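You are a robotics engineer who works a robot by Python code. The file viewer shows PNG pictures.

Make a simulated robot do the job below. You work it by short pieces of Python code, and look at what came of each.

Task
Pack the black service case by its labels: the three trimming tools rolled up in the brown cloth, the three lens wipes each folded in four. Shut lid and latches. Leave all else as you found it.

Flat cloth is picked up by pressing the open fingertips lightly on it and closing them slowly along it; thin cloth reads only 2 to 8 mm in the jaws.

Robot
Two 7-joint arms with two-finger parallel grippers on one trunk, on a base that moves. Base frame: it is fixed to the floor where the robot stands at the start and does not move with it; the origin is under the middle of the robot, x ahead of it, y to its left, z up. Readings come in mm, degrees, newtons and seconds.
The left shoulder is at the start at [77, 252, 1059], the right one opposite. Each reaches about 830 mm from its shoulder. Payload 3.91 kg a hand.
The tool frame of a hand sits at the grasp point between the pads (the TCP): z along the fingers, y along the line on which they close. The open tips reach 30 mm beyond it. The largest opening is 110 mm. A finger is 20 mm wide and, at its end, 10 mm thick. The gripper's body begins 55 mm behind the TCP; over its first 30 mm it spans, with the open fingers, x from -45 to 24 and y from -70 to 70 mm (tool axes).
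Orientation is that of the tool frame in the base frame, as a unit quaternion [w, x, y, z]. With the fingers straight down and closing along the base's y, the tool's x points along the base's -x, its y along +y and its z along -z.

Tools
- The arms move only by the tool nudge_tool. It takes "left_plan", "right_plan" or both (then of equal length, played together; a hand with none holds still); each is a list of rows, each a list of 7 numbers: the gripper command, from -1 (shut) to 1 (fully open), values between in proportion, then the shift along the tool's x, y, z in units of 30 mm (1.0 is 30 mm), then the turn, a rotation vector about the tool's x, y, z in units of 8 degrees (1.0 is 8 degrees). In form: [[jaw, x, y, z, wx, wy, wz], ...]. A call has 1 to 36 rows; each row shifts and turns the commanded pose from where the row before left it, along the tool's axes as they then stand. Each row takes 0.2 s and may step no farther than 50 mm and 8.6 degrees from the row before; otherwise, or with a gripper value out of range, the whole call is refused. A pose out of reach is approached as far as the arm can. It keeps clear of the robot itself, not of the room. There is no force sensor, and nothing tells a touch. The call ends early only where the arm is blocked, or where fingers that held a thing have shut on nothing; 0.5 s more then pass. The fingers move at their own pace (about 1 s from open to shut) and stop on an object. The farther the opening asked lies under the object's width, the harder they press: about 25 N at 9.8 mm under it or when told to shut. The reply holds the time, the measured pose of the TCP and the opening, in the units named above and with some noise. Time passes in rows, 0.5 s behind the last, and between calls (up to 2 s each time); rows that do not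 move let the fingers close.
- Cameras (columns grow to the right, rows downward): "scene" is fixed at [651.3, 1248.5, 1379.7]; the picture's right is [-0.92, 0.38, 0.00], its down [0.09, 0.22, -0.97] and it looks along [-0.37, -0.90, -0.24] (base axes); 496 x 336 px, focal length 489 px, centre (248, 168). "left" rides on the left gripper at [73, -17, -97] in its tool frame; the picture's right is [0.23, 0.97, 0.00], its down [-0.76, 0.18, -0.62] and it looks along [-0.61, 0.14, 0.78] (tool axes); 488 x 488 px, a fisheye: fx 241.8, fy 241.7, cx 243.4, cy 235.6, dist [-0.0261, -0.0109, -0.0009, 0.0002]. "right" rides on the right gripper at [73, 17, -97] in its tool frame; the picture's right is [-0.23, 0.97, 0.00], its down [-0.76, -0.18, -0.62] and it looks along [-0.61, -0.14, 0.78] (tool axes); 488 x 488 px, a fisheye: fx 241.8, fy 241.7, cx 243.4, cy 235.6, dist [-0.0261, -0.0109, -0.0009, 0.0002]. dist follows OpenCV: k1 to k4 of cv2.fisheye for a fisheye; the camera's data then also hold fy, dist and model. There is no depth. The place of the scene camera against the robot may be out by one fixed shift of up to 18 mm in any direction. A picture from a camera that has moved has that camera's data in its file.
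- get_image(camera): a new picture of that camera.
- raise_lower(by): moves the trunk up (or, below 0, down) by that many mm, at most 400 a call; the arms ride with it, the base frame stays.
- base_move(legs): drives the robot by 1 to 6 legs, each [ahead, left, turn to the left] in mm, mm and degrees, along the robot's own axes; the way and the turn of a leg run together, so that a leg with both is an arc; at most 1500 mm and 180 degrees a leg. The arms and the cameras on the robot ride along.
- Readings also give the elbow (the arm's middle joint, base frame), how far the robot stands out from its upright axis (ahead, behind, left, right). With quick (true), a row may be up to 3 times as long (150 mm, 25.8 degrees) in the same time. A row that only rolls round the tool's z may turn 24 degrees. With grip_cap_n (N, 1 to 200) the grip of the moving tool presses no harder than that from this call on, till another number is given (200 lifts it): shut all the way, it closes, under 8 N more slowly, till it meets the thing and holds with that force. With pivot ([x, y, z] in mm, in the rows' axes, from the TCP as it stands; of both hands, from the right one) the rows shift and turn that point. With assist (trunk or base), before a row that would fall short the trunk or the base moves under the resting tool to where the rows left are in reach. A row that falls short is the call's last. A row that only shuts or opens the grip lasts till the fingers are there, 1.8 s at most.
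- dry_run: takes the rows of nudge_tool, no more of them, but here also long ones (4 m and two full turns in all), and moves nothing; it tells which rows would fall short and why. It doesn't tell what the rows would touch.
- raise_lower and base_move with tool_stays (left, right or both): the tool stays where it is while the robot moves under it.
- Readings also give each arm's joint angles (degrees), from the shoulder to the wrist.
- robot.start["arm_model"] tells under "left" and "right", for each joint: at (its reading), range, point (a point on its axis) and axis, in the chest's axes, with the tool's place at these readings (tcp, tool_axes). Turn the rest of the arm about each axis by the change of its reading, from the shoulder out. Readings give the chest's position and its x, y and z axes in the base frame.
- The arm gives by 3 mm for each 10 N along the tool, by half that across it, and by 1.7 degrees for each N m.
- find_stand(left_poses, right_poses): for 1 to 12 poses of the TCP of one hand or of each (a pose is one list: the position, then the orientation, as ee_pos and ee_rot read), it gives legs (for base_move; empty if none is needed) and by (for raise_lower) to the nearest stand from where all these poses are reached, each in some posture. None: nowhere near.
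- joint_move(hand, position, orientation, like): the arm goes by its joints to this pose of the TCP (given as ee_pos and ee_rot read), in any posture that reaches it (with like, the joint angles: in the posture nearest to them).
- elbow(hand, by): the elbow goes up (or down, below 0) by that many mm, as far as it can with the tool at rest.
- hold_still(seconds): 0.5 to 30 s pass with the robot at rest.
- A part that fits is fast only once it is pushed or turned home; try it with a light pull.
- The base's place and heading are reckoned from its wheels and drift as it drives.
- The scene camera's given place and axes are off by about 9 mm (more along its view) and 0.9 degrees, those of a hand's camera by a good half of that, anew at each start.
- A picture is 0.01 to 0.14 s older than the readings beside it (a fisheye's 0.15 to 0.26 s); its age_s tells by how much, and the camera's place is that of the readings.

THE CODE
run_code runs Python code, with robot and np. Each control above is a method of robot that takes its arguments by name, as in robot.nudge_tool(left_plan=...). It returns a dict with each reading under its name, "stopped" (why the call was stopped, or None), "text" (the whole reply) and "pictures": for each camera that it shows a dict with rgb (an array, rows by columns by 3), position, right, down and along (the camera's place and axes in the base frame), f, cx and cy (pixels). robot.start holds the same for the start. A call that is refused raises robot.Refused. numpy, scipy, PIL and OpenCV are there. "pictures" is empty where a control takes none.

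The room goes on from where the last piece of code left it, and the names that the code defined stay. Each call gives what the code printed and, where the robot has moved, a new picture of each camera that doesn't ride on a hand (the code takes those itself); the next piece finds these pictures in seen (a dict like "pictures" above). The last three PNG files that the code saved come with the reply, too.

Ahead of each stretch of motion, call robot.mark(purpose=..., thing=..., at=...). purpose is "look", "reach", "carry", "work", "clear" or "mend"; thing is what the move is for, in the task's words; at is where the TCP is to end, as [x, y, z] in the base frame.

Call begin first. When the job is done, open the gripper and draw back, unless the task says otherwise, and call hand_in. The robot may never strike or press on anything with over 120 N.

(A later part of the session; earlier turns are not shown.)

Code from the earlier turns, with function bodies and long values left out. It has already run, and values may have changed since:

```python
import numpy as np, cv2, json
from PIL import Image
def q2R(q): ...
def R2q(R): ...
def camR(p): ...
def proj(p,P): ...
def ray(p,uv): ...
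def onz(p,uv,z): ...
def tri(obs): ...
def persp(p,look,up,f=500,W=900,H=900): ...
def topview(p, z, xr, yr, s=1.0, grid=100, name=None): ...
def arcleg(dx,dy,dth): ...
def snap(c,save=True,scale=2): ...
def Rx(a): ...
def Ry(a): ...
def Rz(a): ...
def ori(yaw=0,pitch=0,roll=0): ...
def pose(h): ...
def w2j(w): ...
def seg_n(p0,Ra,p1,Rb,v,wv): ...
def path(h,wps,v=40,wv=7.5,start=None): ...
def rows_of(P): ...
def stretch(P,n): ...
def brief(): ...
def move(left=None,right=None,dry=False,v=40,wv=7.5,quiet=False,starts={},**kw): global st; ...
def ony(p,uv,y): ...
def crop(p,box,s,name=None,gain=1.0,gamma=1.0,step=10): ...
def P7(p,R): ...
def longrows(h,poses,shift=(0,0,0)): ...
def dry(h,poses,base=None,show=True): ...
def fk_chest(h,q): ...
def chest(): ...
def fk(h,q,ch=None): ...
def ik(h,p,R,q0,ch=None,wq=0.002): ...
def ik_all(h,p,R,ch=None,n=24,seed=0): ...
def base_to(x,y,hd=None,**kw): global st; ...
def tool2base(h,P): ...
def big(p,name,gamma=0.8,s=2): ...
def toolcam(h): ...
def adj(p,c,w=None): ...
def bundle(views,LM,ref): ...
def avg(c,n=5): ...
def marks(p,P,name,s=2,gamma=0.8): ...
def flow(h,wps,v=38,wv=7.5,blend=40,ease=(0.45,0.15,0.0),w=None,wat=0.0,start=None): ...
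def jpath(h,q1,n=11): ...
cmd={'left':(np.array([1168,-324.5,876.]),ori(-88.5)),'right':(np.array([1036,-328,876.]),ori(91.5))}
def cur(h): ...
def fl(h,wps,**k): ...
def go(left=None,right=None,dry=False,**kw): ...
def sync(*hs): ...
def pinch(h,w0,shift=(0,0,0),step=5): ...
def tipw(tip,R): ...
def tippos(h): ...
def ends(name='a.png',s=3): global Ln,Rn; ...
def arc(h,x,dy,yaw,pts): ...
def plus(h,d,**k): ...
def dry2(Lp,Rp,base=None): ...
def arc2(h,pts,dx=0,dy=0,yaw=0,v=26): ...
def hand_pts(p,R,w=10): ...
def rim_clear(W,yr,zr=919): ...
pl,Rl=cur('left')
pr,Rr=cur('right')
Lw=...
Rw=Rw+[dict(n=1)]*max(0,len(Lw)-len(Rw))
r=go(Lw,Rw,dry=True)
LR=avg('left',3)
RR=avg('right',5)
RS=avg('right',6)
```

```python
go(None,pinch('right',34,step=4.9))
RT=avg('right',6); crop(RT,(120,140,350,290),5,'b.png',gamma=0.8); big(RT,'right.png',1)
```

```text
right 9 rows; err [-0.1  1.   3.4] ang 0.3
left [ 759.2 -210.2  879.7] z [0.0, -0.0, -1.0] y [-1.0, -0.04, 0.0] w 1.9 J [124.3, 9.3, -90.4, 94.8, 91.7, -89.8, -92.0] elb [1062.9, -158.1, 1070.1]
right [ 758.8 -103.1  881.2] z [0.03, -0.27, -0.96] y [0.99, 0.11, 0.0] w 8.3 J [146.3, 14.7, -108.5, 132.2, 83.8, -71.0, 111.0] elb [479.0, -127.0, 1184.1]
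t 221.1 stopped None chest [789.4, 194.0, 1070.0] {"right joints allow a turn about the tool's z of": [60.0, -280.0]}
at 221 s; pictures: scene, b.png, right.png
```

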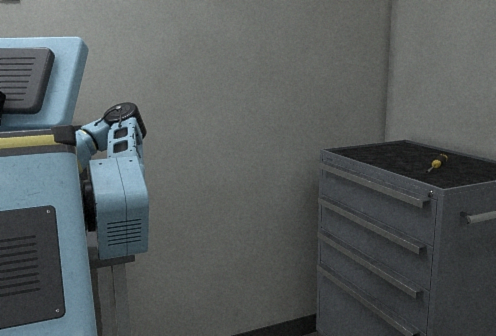

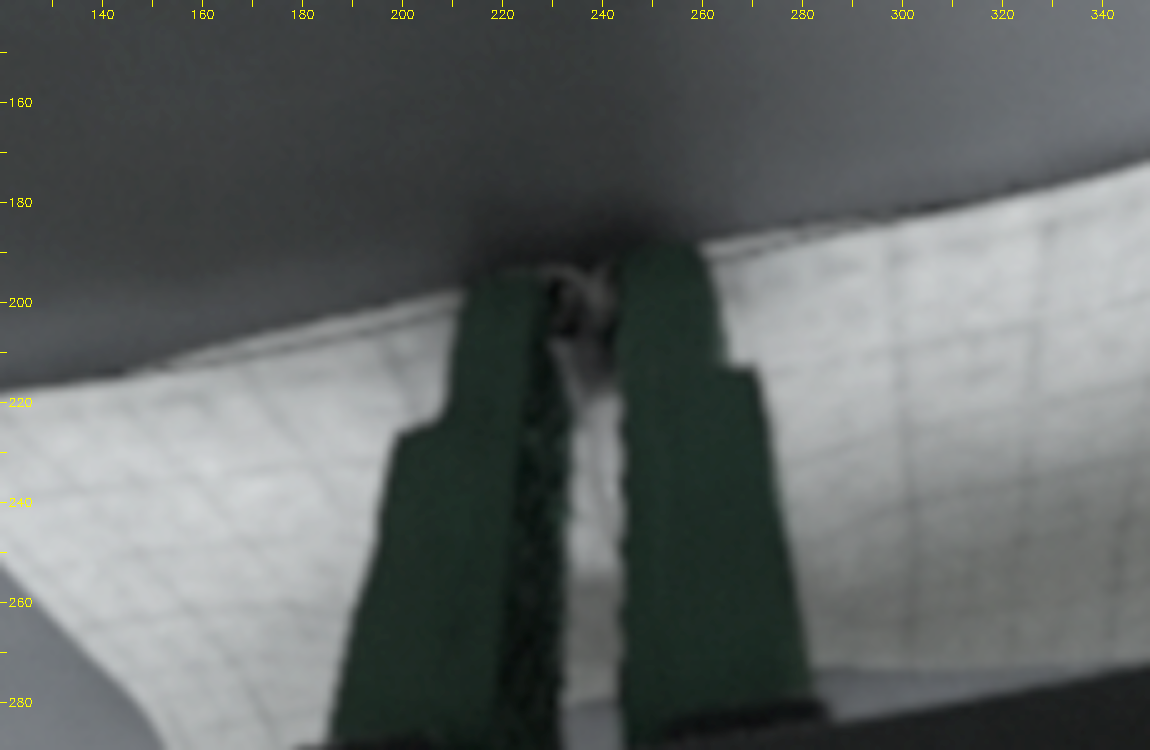

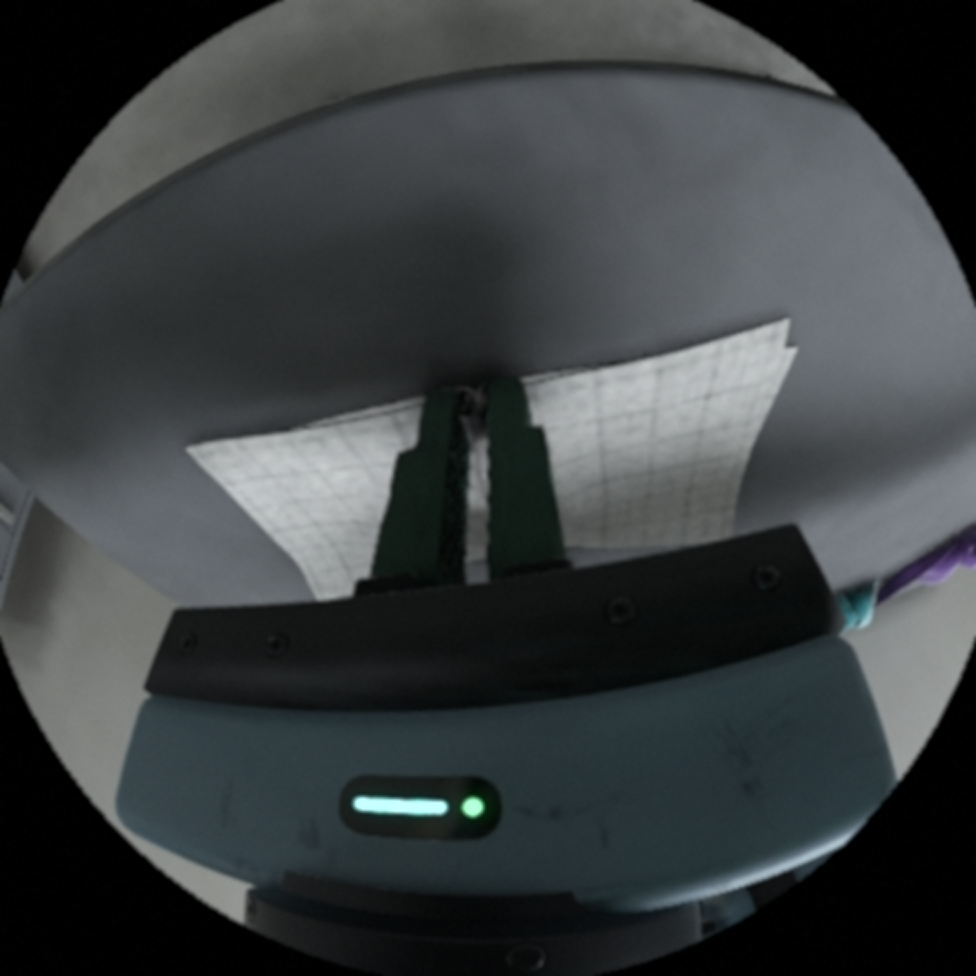

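```python
import inspect
brief()
```

```text
left [ 759.2 -210.2  879.7] z [0.0, -0.0, -1.0] y [-1.0, -0.04, 0.0] w 1.9 J [124.3, 9.3, -90.4, 94.8, 91.7, -89.8, -92.0] elb [1062.9, -158.1, 1070.1]
right [ 758.8 -103.1  881.2] z [0.03, -0.27, -0.96] y [0.99, 0.11, 0.0] w 8.3 J [146.3, 14.7, -108.5, 132.2, 83.8, -71.0, 111.0] elb [479.0, -127.0, 1184.1]
t 221.1 stopped None chest [789.4, 194.0, 1070.0] {"right joints allow a turn about the tool's z of": [60.0, -280.0]}
at 221 s; pictures: none, as the robot has not moved
```

```python
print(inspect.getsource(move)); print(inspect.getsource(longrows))
ps=avg('scene'); pl=avg('left'); pr=avg('right')
big(ps,'s.png'); big(pl,'l.png'); big(pr,'r.png')
print(cmd)
```

```text
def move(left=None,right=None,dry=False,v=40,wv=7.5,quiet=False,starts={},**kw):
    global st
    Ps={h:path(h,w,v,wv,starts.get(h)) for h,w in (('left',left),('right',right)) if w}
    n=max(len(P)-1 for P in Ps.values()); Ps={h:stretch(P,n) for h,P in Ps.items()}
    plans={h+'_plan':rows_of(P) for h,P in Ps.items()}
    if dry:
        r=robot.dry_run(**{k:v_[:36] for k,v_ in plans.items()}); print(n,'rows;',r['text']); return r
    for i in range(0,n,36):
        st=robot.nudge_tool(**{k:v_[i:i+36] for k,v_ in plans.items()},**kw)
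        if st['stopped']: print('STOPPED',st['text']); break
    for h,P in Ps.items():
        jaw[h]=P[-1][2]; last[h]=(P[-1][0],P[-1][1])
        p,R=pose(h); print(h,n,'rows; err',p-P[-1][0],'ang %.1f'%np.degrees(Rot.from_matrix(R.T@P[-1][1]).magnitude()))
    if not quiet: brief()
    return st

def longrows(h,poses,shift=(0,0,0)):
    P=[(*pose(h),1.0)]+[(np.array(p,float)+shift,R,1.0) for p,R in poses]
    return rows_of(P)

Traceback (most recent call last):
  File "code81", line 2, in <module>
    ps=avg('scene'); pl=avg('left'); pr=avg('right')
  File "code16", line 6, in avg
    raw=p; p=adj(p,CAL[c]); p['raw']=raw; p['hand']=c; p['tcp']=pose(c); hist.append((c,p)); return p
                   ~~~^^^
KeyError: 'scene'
at 221 s; pictures: none, as the robot has not moved
```

```python
def scene(n=5):
    ps=[robot.get_image(camera='scene')['pictures']['scene'] for _ in range(n)]
    p=dict(ps[-1]); p['rgb']=np.mean([q['rgb'] for q in ps],0).round().astype(np.uint8); return p
ps=scene(); pl=avg('left'); pr=avg('right')
big(ps,'s.png'); big(pl,'l.png'); big(pr,'r.png')
print(cmd)
```

```text
{'left': (array([ 759.5, -210. ,  877. ]), array([[ 0., -1., -0.],
       [-1., -0.,  0.],
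       [ 0., -0., -1.]])), 'right': (array([ 758.9, -104.1,  877.8]), array([[-0.1,  1. ,  0. ],
       [ 1. ,  0.1, -0.3],
       [-0.3, -0. , -1. ]]))}
at 221 s; pictures: s.png, l.png, r.png
```

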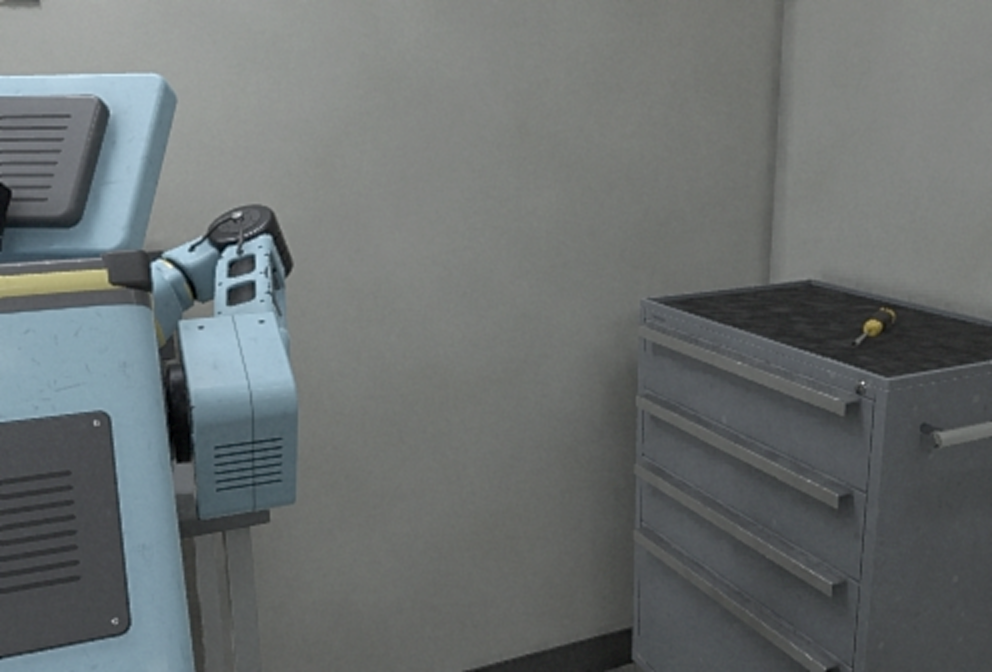

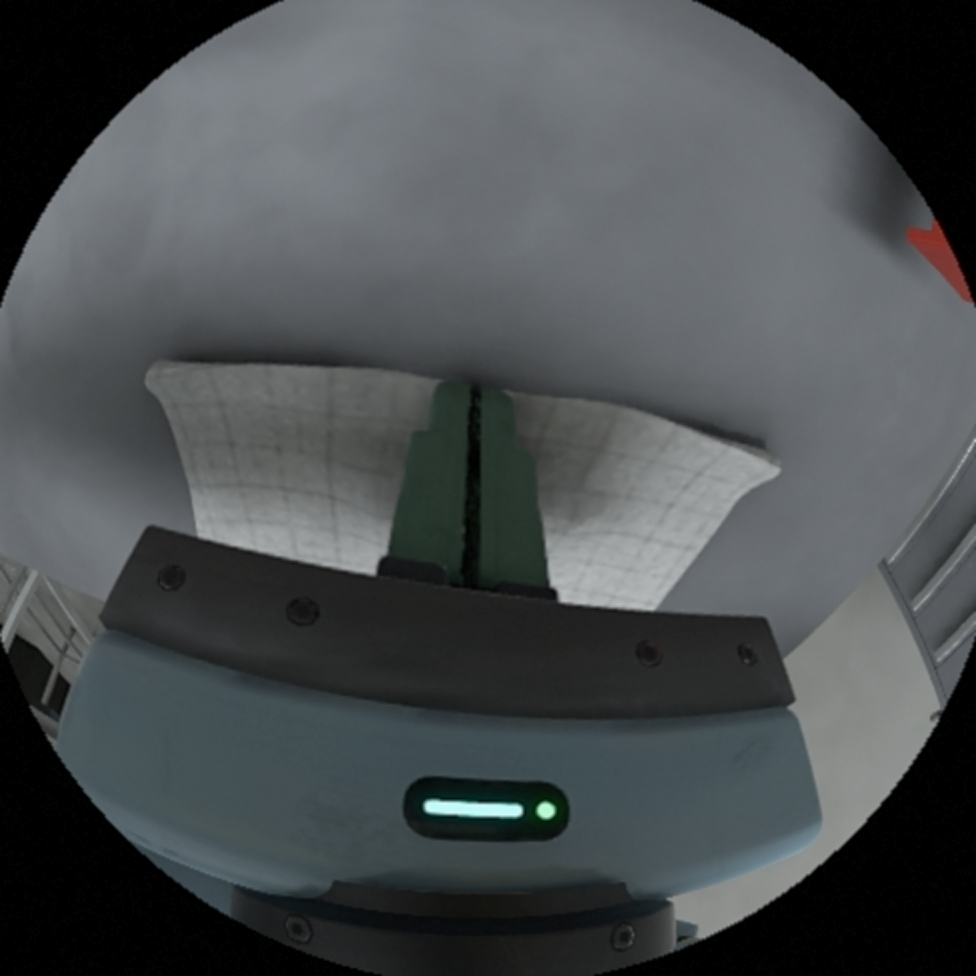

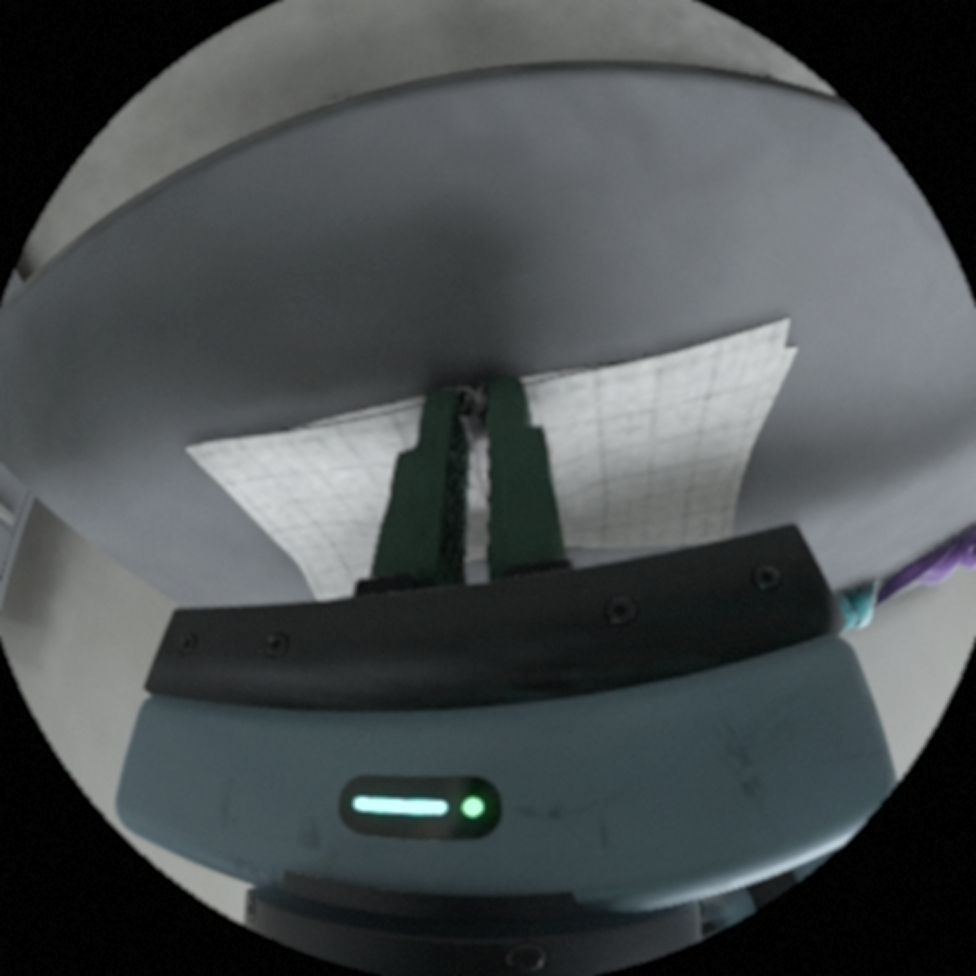

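```python
robot.mark(purpose='work',thing='white lens wipe (second fold)',at=[759,-157,930])
def up(h): return [plus(h,(0,0,3),n=1),plus(h,(0,0,6),n=1),plus(h,(0,0,12),n=1),plus(h,(0,0,24),n=1),plus(h,(0,0,42),n=1),plus(h,(0,0,52),n=1),plus(h,(0,0,55),n=1)]
go(up('left'),up('right'))
pl=avg('left'); pr=avg('right')
big(pl,'l.png'); big(pr,'r.png'); crop(pr,(170,150,310,290),6,'c.png',gamma=0.7)
```

```text
left 7 rows; err [-0.1  0.5  0.3] ang 0.2
right 7 rows; err [-0.8  1.   0.5] ang 0.2
left [ 759.4 -209.5  932.3] z [0.0, 0.0, -1.0] y [-1.0, -0.04, -0.0] w 1.9 J [128.4, 9.0, -86.2, 93.9, 96.2, -94.4, -92.2] elb [1062.1, -156.9, 1096.0]
right [ 758.1 -103.1  933.3] z [0.03, -0.27, -0.96] y [0.99, 0.11, -0.0] w 8.2 J [151.8, 17.1, -102.8, 131.2, 93.6, -73.5, 106.1] elb [465.9, -110.2, 1213.2]
t 222.9 stopped None chest [789.5, 193.0, 1069.9] {"left joints allow a turn about the tool's z of": [80.0, -270.0], "right joints allow a turn about the tool's z of": [70.0, -270.0]}
at 223 s; pictures: scene, l.png, r.png, c.png
```

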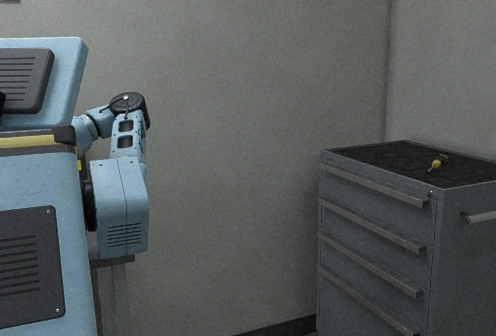

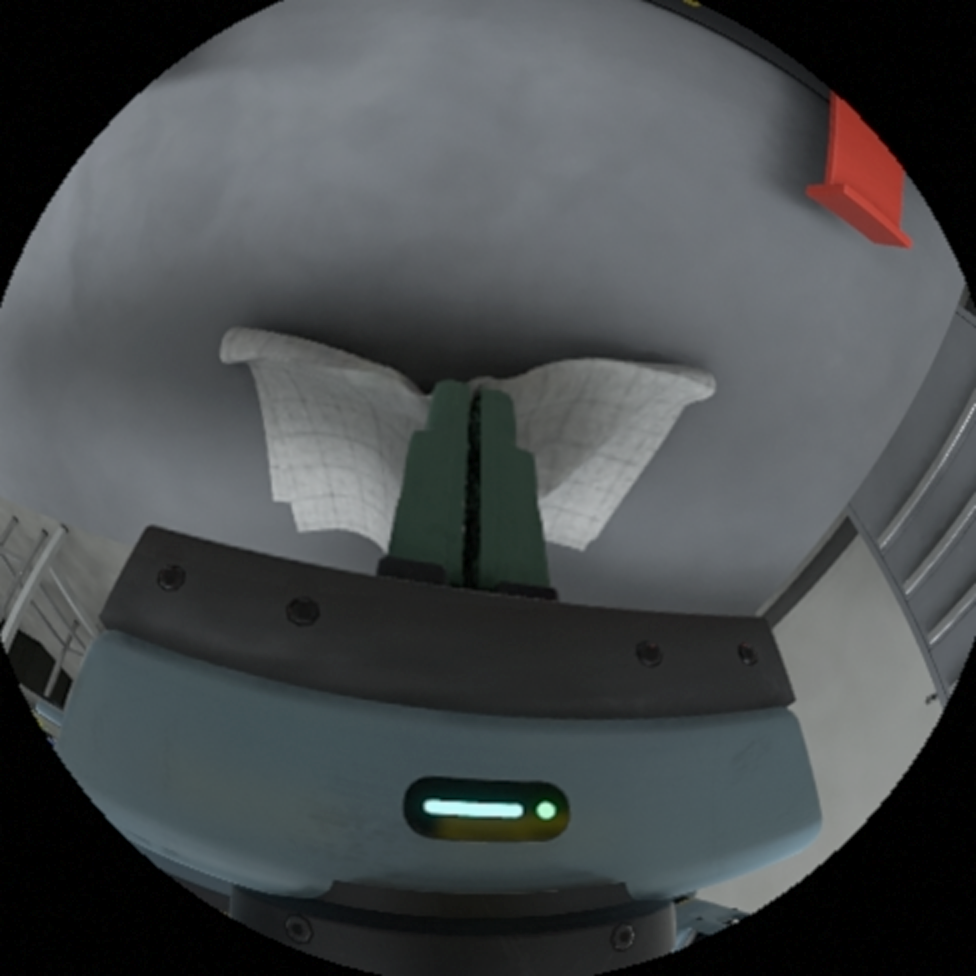

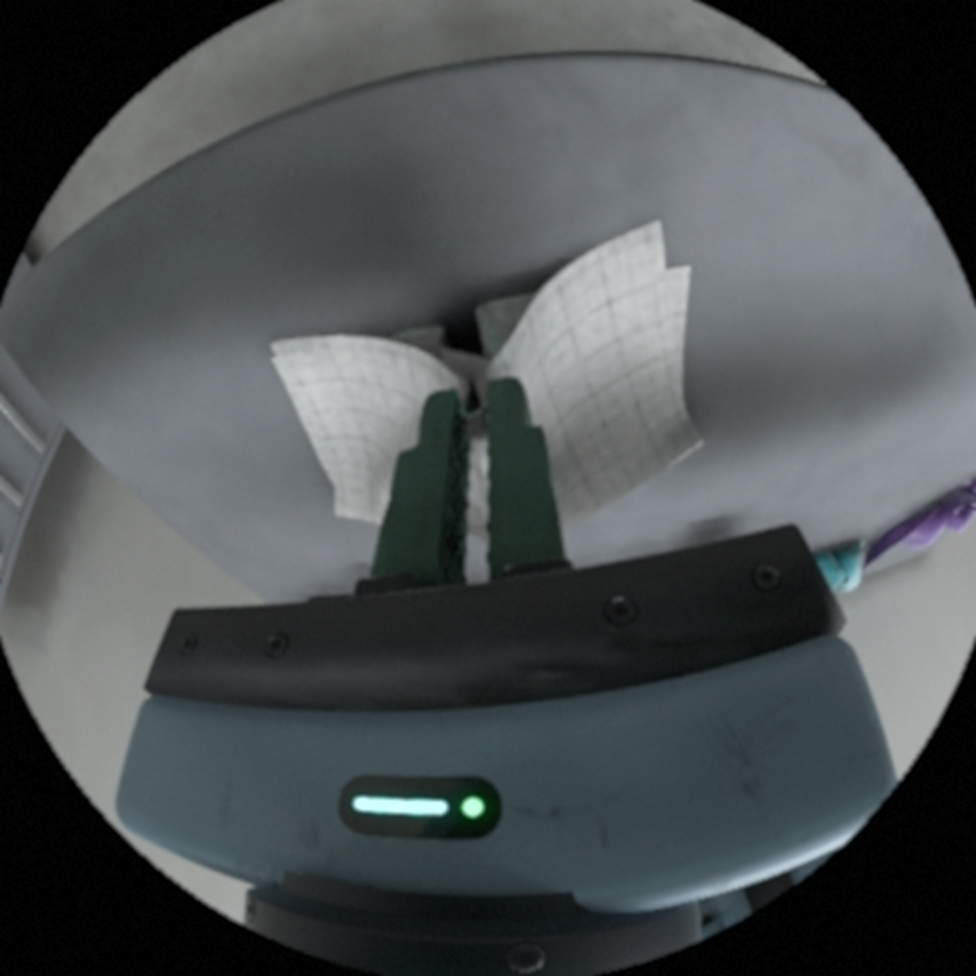

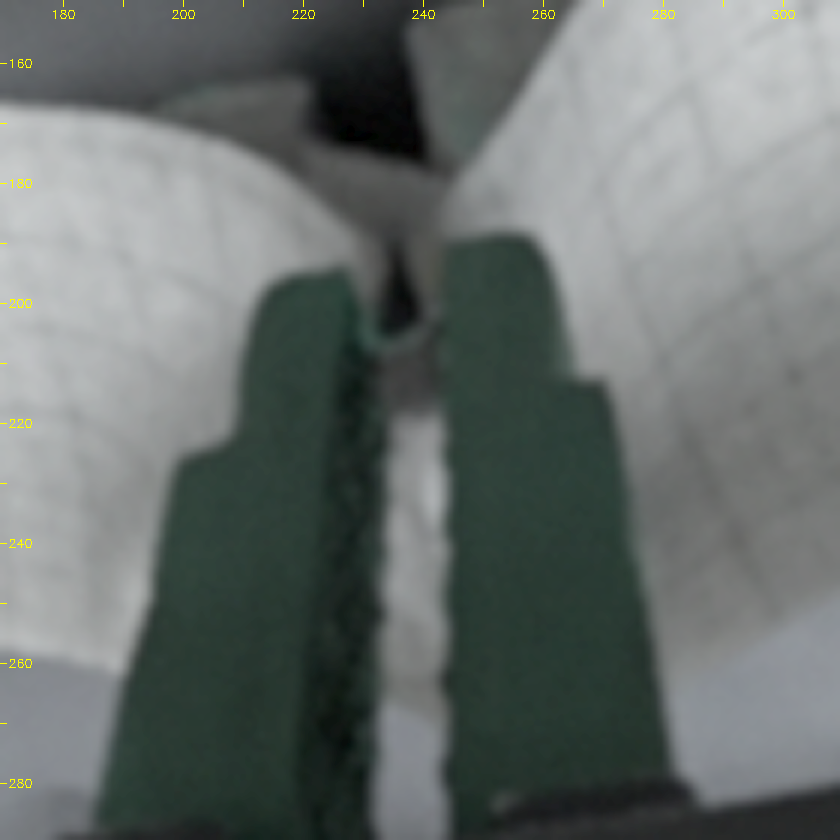

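```python
pr0=pr
robot.mark(purpose='work',thing='white lens wipe (second fold)',at=[759,-157,957])
def up(h): return [plus(h,(0,0,10),n=1),plus(h,(0,0,21),n=1),plus(h,(0,0,25),n=1)]
go(up('left'),up('right'))
pl=avg('left'); pr=avg('right')
big(pl,'l.png'); big(pr,'r.png'); crop(pr,(170,110,310,250),6,'c.png',gamma=0.6)
```

```text
left 3 rows; err [-0.2  0.   0.1] ang 0.3
right 3 rows; err [-0.7  0.3  1.1] ang 0.2
left [ 759.3 -210.   957.1] z [0.0, -0.0, -1.0] y [-1.0, -0.04, -0.0] w 1.9 J [131.3, 8.8, -85.4, 92.8, 99.0, -95.6, -92.7] elb [1061.0, -153.9, 1112.8]
right [ 758.2 -103.8  958.9] z [0.03, -0.27, -0.96] y [0.99, 0.11, -0.0] w 8.2 J [151.0, 18.5, -97.4, 130.0, 96.7, -78.3, 103.9] elb [458.0, -108.9, 1211.2]
t 223.9 stopped None chest [789.4, 193.1, 1069.9] {"left joints allow a turn about the tool's z of": [80.0, -290.0], "right joints allow a turn about the tool's z of": [70.0, -270.0]}
at 224 s; pictures: scene, l.png, r.png, c.png
```

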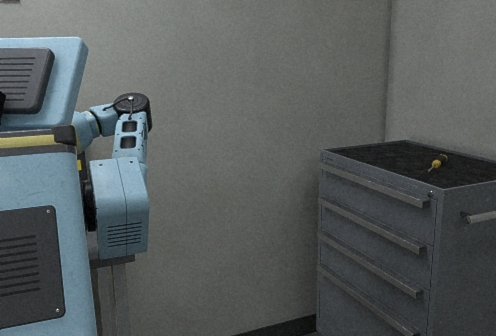

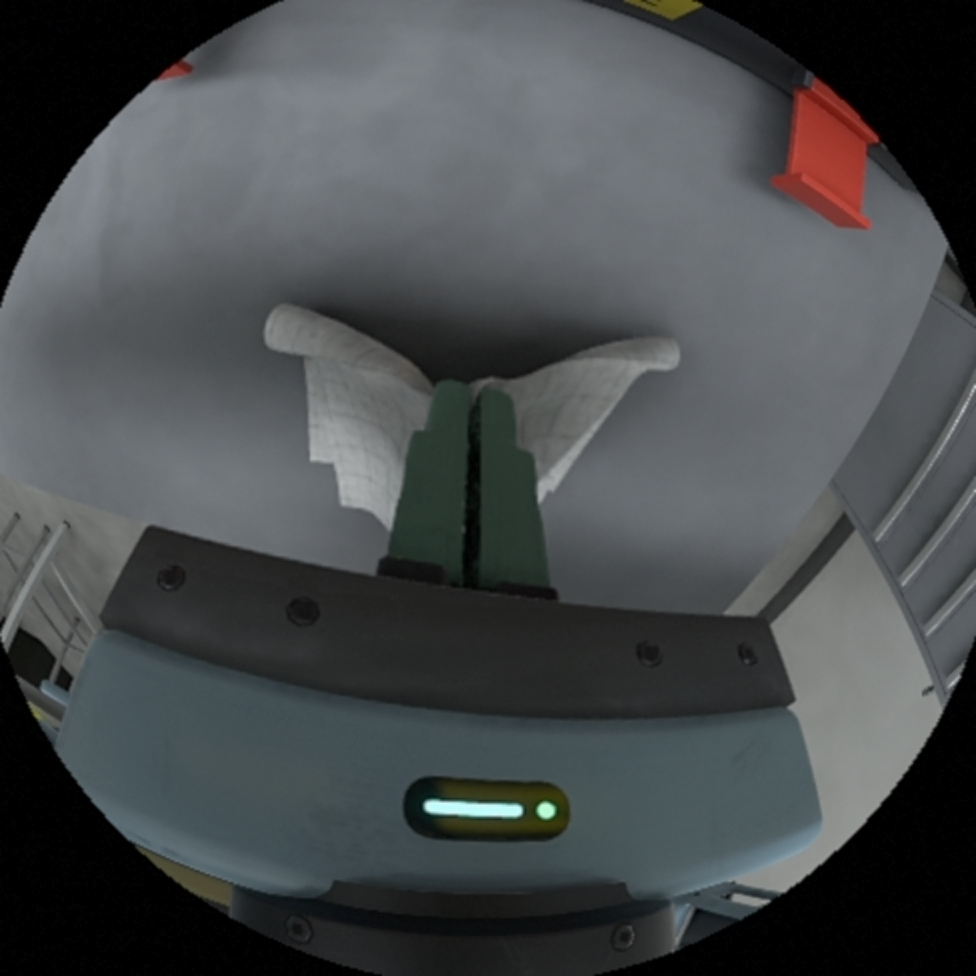

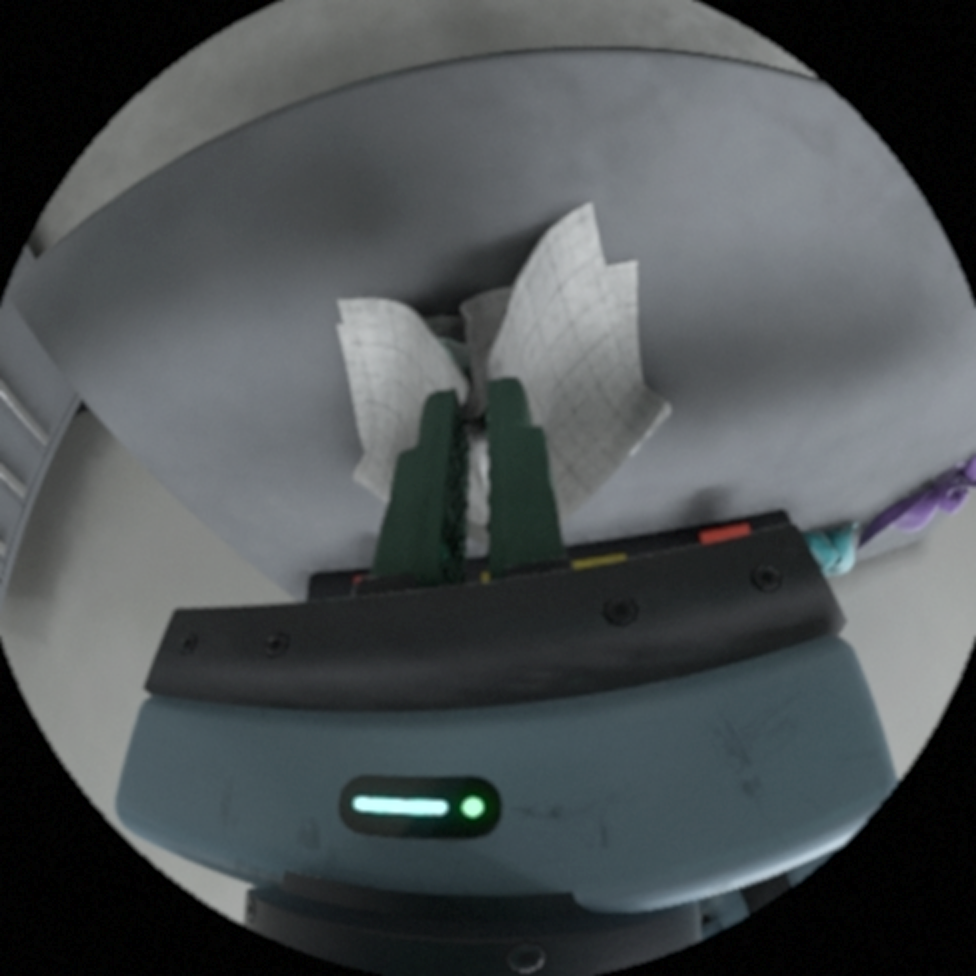

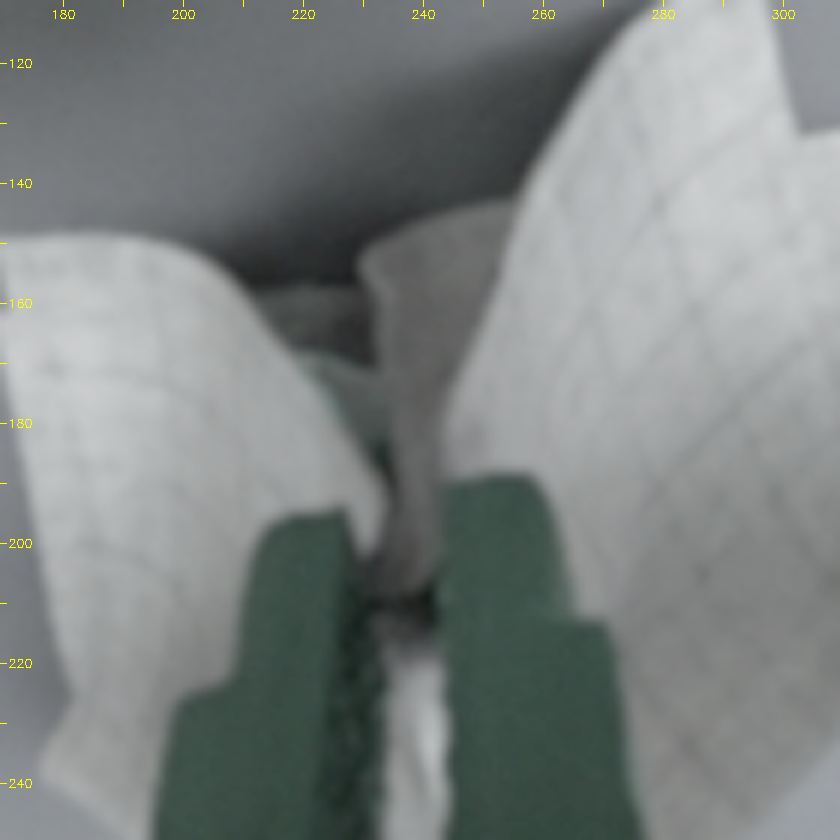

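```python
robot.mark(purpose='work',thing='white lens wipe (second fold)',at=[759,-157,1020])
def up(h): return [plus(h,(0,0,12),n=1),plus(h,(0,0,30),n=1),plus(h,(0,0,48),n=1),plus(h,(0,0,60),n=1),plus(h,(0,0,64),n=1)]
go(up('left'),up('right'))
pl=avg('left'); pr=avg('right')
big(pl,'l.png'); big(pr,'r.png'); crop(pr,(160,80,320,240),6,'c.png',gamma=0.6)
```

```text
left 5 rows; err [-0.2 -0.1 -0.2] ang 0.4
right 5 rows; err [-0.9  0.3  0.6] ang 0.2
left [ 759.3 -210.1 1020.8] z [0.0, -0.0, -1.0] y [-1.0, -0.04, -0.0] w 1.9 J [136.4, 7.5, -80.8, 88.5, 103.7, -101.3, -94.0] elb [1054.0, -148.1, 1145.0]
right [ 758.  -103.8 1022.4] z [0.03, -0.27, -0.96] y [0.99, 0.1, -0.0] w 8.2 J [151.2, 20.2, -86.6, 125.5, 104.0, -87.8, 99.5] elb [448.9, -104.0, 1216.9]
t 225.4 stopped None chest [789.4, 193.0, 1070.3] {"left joints allow a turn about the tool's z of": [80.0, -280.0], "right joints allow a turn about the tool's z of": [70.0, -270.0]}
at 226 s; pictures: scene, l.png, r.png, c.png
```

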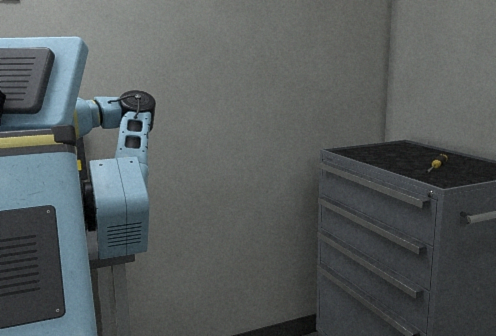

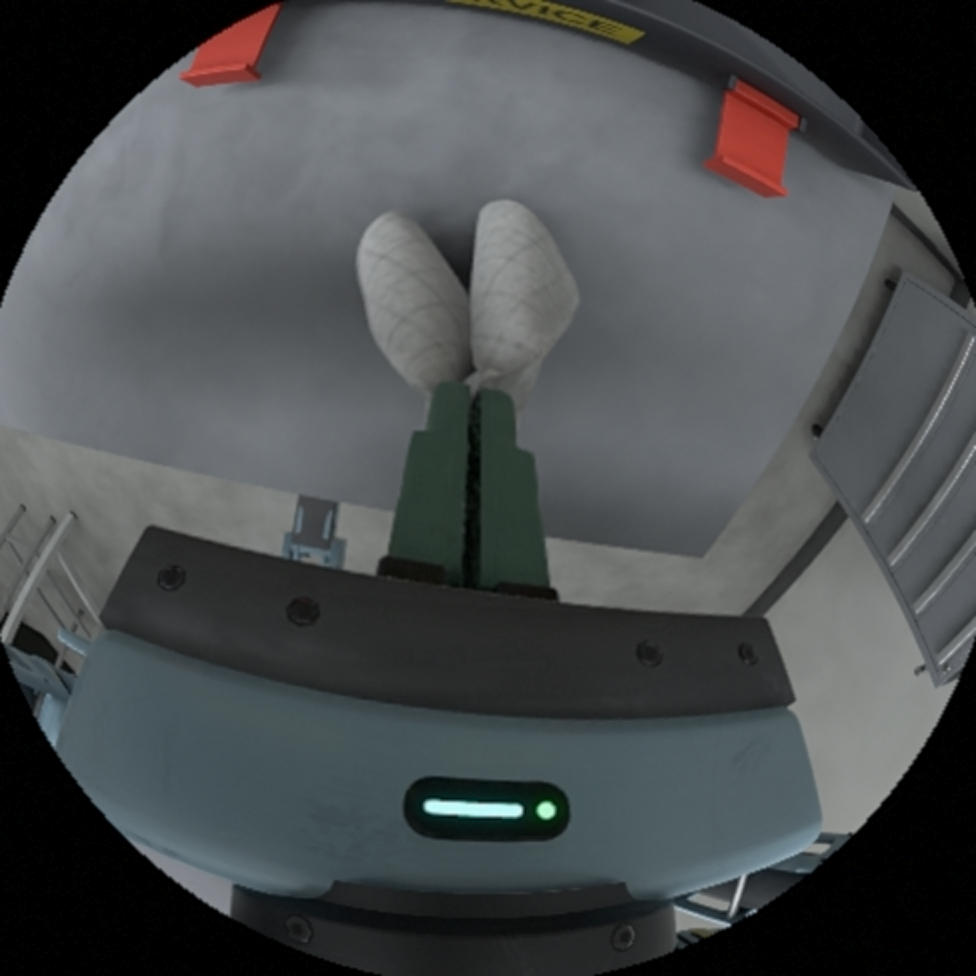

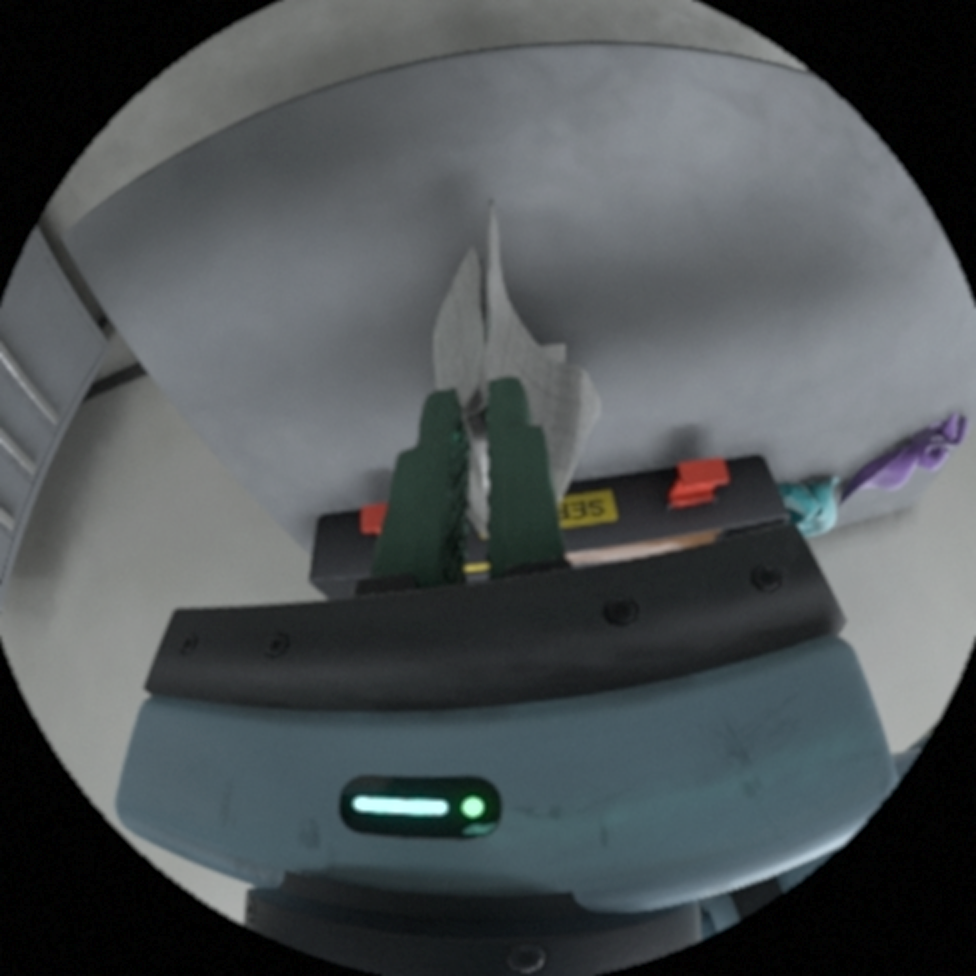

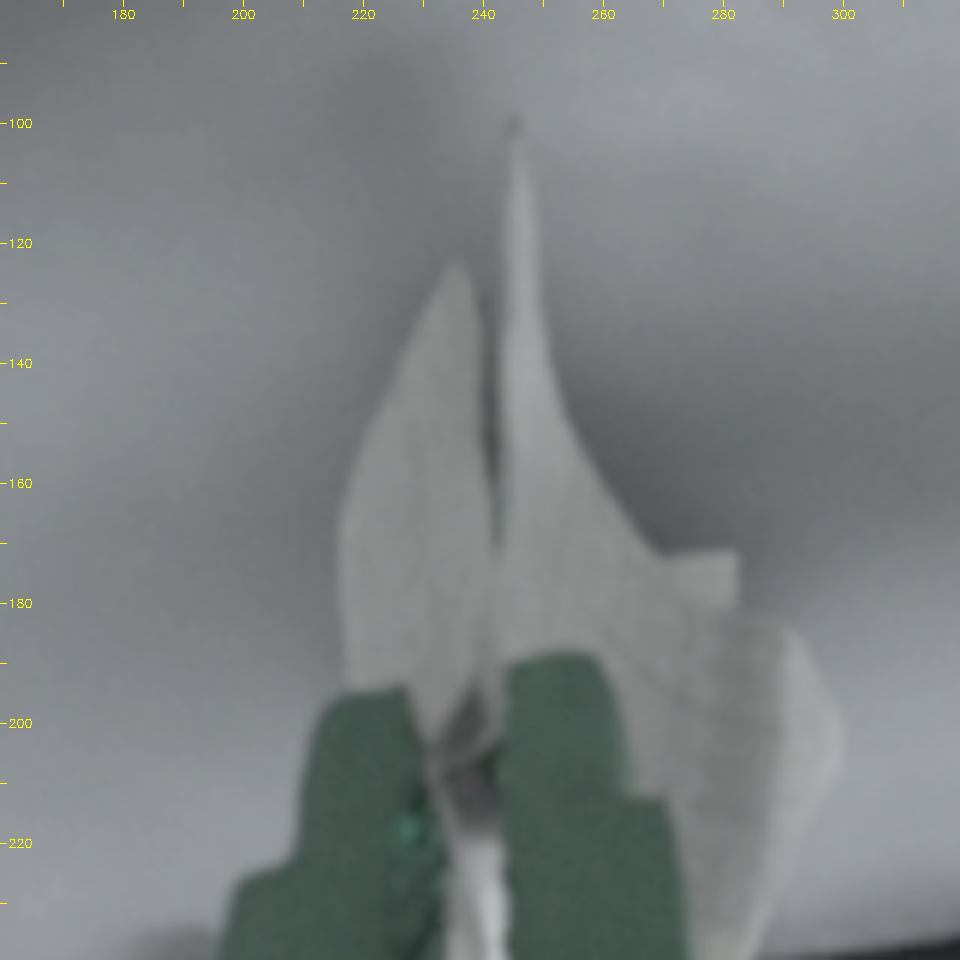

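```python
for uv in [(245,100),(236,123),(283,172),(292,183),(300,203),(216,175)]:
    print(uv,[onz(pr,uv,z).round(0).tolist() for z in (850,880,910)])
for uv in [(195,105),(250,100),(180,130),(289,148),(235,150)]:
    print('L',uv,[onz(pl,uv,z).round(0).tolist() for z in (850,880,910,940)])
print(pr['position'],pl['position'])
crop(pl,(150,70,320,240),6,'c.png',gamma=0.8)
crop(pr,(190,130,330,290),6,'d.png',gamma=1.2,gain=1.5)
```

```text
(245, 100) [[772.0, -103.0, 850.0], [771.0, -91.0, 880.0], [771.0, -79.0, 910.0]]
(236, 123) [[759.0, -130.0, 850.0], [760.0, -115.0, 880.0], [761.0, -99.0, 910.0]]
(283, 172) [[811.0, -210.0, 850.0], [806.0, -185.0, 880.0], [801.0, -160.0, 910.0]]
(292, 183) [[824.0, -231.0, 850.0], [817.0, -203.0, 880.0], [810.0, -176.0, 910.0]]
(300, 203) [[838.0, -274.0, 850.0], [830.0, -241.0, 880.0], [821.0, -208.0, 910.0]]
(216, 175) [[724.0, -202.0, 850.0], [729.0, -178.0, 880.0], [734.0, -154.0, 910.0]]
L (195, 105) [[817.0, -243.0, 850.0], [812.0, -248.0, 880.0], [807.0, -253.0, 910.0], [802.0, -258.0, 940.0]]
L (250, 100) [[760.0, -262.0, 850.0], [762.0, -265.0, 880.0], [763.0, -268.0, 910.0], [765.0, -270.0, 940.0]]
L (180, 130) [[828.0, -210.0, 850.0], [821.0, -219.0, 880.0], [815.0, -227.0, 910.0], [809.0, -236.0, 940.0]]
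L (289, 148) [[702.0, -221.0, 850.0], [710.0, -228.0, 880.0], [718.0, -235.0, 910.0], [726.0, -243.0, 940.0]]
L (235, 150) [[761.0, -200.0, 850.0], [762.0, -210.0, 880.0], [763.0, -220.0, 910.0], [765.0, -230.0, 940.0]]
[ 767.2   -4.5 1095.5] [ 773.  -286.8 1117.3]
at 226 s; pictures: c.png, d.png
```

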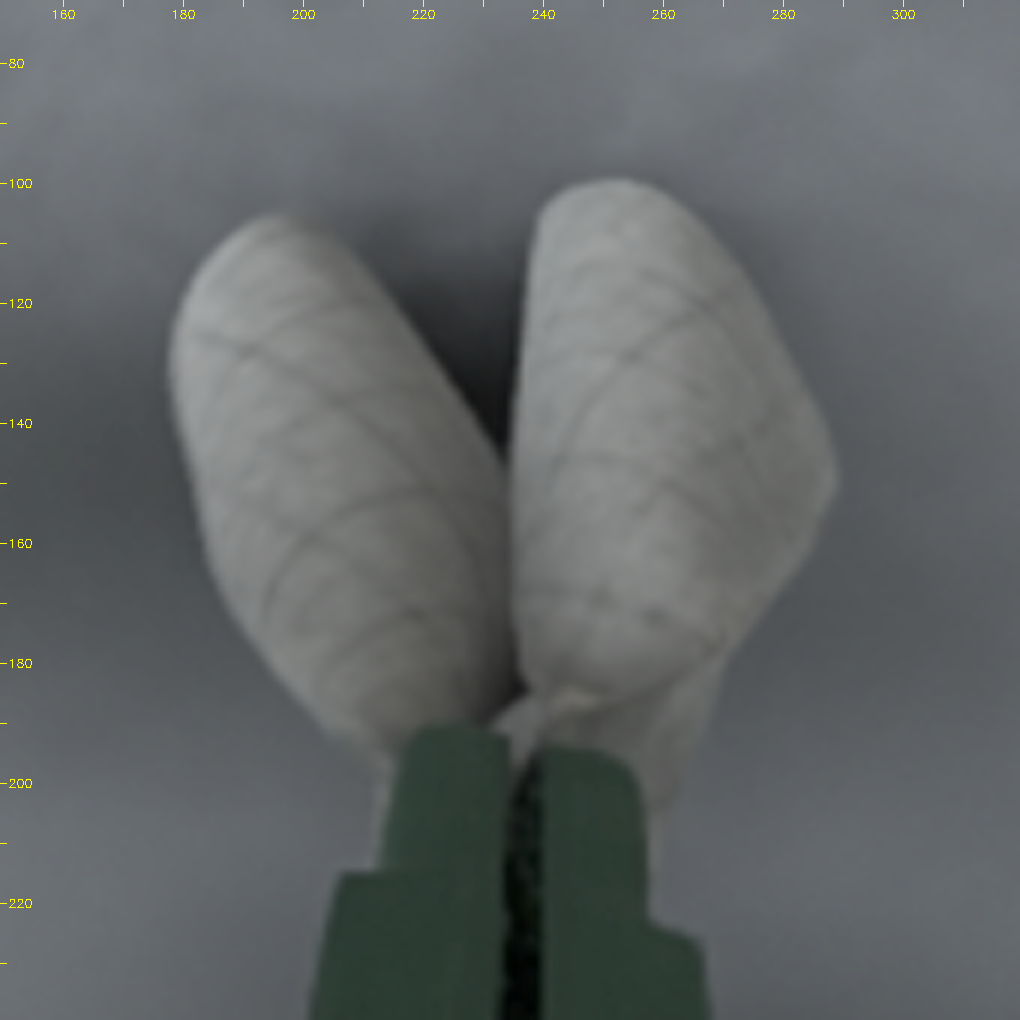

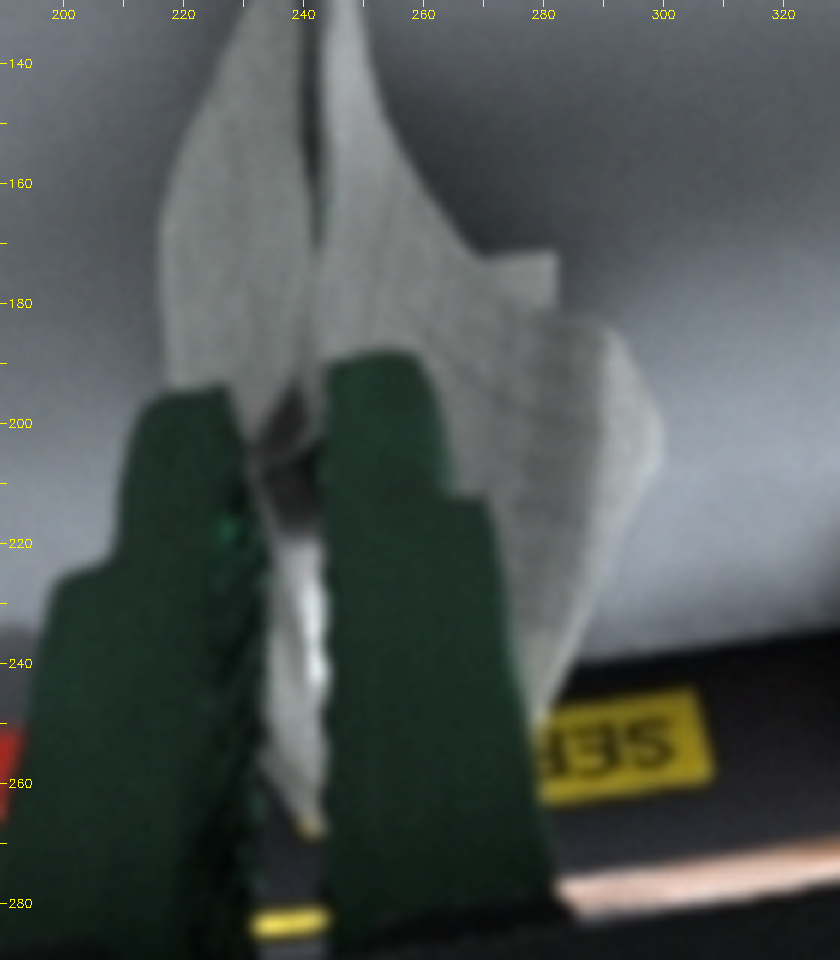

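```python
robot.mark(purpose='mend',thing='white lens wipe (inner layer dropped; hang it from one edge middle)',at=[759,-120,1165])
pL,RL=cur('left'); pR,RR=cur('right')
L=[dict(w=16,n=2)]+fl('left',[(pL+[10,-35,12],RL),(pL+[25,-75,20],RL)],v=16,w=34)
R=[dict(n=2)]+fl('right',[(pR+[0,-5,70],RR),tipw([760,-135,1135],ori(4,22))],v=30)
print(len(L),len(R))
r=go(L,R,dry=True)
if 'every row' in r['text']:
    go(L,R)
    robot.hold_still(seconds=0.6)
    pl=avg('left'); pr=avg('right')
    big(pl,'l.png'); big(pr,'r.png')
```

```text
9 9
10 rows; right hand would fall short: row 6, 7, 8 (row 6: the arm would meet the robot's body; short by 14.0 mm and 1.0 degrees; the last pose is in reach with the trunk moved by 50.0 mm; with assist the robot looks for a place from which the rows are in reach)
at 226 s; pictures: scene
```

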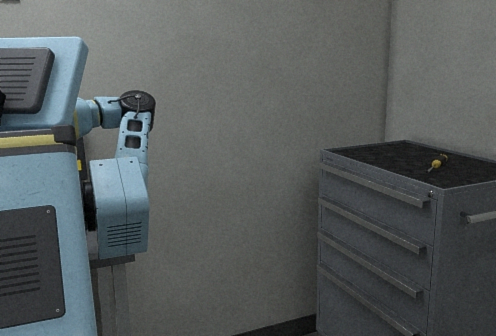

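```python
for by in (340,400,450,500):
    print('---',by)
    b=(788,by)
    dry2([tipw([785,-285,1010],ori(-178)),tipw([760,-215,850],ori(-178))],[tipw([760,-135,1135],ori(4,22)),tipw([760,10,850],ori(2,0))],base=b)
    dry2([tipw([850,-50,950],ori(-90)),tipw([810,8,848],Rx(-50)@ori(-90))],[tipw([700,-50,950],ori(90)),tipw([710,8,848],Rx(-50)@ori(90))],base=b)
```

```text
--- 340
(788, 340) every row is in reach
(788, 340) left hand would fall short: row 2 (row 2: the arm would meet the robot's body; short by 56.0 mm and 20.0 degrees; the last pose is in reach with the trunk moved by 50.0 mm; with assist the robot looks for a place from which the rows are in reach)
right hand would fall short: row 2 (row 2: joint 4 at its end (1 is at the shoulder); short by 68.0 mm and 25.0 degrees; the last pose is in reach with the trunk moved by 100.0 mm; with assist the robot looks for a place from which the rows are in reach)
--- 400
(788, 400) left hand would fall short: row 1, 2 (row 1: the arm would meet the robot's body; short by 53.0 mm and 0.0 degrees; another posture of the arm reaches the last pose; with assist the robot looks for a place from which the rows are in reach)
right hand would fall short: row 2 (row 2: the arm would meet the other arm; short by 302.0 mm and 21.0 degrees; the last pose is in reach with the trunk moved by 50.0 mm; with assist the robot looks for a place from which the rows are in reach)
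(788, 400) right hand would fall short: row 2 (row 2: joint 4 at its end (1 is at the shoulder); short by 29.0 mm and 10.0 degrees; the last pose is in reach with the trunk moved by 50.0 mm; with assist the robot looks for a place from which the rows are in reach)
--- 450
(788, 450) left hand would fall short: row 1, 2 (row 1: the arm would meet the robot's body; short by 105.0 mm and 0.0 degrees; no clear posture reaches the last pose from here; it does with the base 100.0 mm ahead and 0.0 to the left; it does with the tool turned by [-30.0, -1.0, 0.0] degrees about the base axes; with assist the robot looks for a place from which the rows are in reach)
right hand would fall short: row 1 (row 1: the arm would meet the other arm; short by 76.0 mm and 2.0 degrees; the last pose is in reach with the trunk moved by 100.0 mm; with assist the robot looks for a place from which the rows are in reach)
(788, 450) every row is in reach
--- 500
(788, 500) left hand would fall short: row 1, 2 (row 1: the arm would meet the robot's body; short by 156.0 mm and 0.0 degrees; no clear posture reaches the last pose from here; it does with the base 71.0 mm ahead and -71.0 to the left and the trunk moved by -150.0; with assist the robot looks for a place from which the rows are in reach)
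right hand would fall short: row 1 (row 1: the arm would meet the other arm; short by 119.0 mm and 3.0 degrees; the last pose is in reach with the trunk moved by 100.0 mm; with assist the robot looks for a place from which the rows are in reach)
(788, 500) every row is in reach
at 226 s; pictures: scene
```

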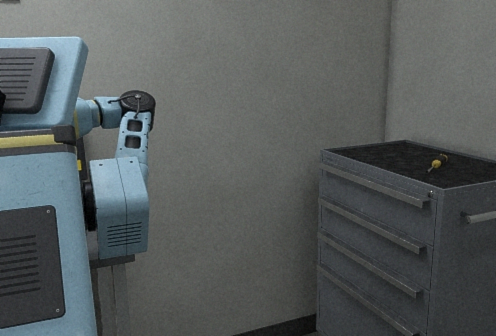

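```python
robot.mark(purpose='mend',thing='white lens wipe (inner layer dropped; hang it from one edge middle)',at=[760,-135,1165])
base_to(788,338,tool_stays='both'); sync()
pL,RL=cur('left'); pR,RR=cur('right')
L=[dict(w=16,n=2)]+fl('left',[(pL+[10,-35,12],RL),(pL+[25,-70,20],RL)],v=16,w=34)
R=[dict(n=2)]+fl('right',[(pR+[0,-5,70],RR),tipw([760,-135,1135],ori(4,22))],v=30)
r=go(L,R,dry=True)
if 'every row' in r['text']:
    go(L,R)
    robot.hold_still(seconds=0.6)
    pl=avg('left'); pr=avg('right')
    big(pl,'l.png'); big(pr,'r.png')
```

```text
t: 228.4
left_ee_pos: [759.4, -213.6, 1020.3]
left_ee_rot: [-0.001, 0.721, -0.693, 0.003]
left_width: 1.9
left_joint angles: [136.0, 2.3, -83.0, 67.0, 99.5, -102.2, -110.9]
left_elbow: [1022.0, -68.1, 1140.9]
right_ee_pos: [758.5, -107.0, 1021.9]
right_ee_rot: [0.104, 0.663, 0.735, -0.093]
right_width: 8.2
right_joint angles: [146.8, 20.8, -89.4, 112.3, 98.7, -88.5, 85.5]
right_elbow: [445.2, -33.9, 1193.0]
trunk travel left (down, up): [-322.0, 192.0]
robot x, y, heading: [791.5, 334.5, -90.3]
stands out: [650.0, 310.0, 310.0, 400.0]
chest position: [789.5, 273.4, 1070.2]
chest axes: [[-0.0053, -0.844, -0.5364], [1.0, -0.0062, -0.0001], [-0.0033, -0.5364, 0.844]]
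10 rows; every row is in reach
left 10 rows; err [-0.3  0.6  0.3] ang 0.1
right 10 rows; err [-0.3  0.3  0.8] ang 0.1
left [ 784.1 -283.  1040.6] z [0.01, -0.0, -1.0] y [-1.0, -0.04, -0.01] w 33.9 J [137.7, -4.7, -83.6, 41.1, 95.9, -104.8, -130.1] elb [982.0, -60.8, 1149.1]
right [ 758.9 -123.5 1163.6] z [0.03, -0.37, -0.93] y [1.0, 0.07, -0.0] w 8.2 J [158.2, 17.8, -82.2, 96.4, 105.0, -98.7, 76.7] elb [462.0, -3.1, 1253.0]
t 231.2 stopped None chest [789.2, 273.9, 1070.2] {"left joints allow a turn about the tool's z of": [40.0, -300.0], "right joints allow a turn about the tool's z of": [100.0, -250.0]}
at 235 s; pictures: scene, l.png, r.png
```

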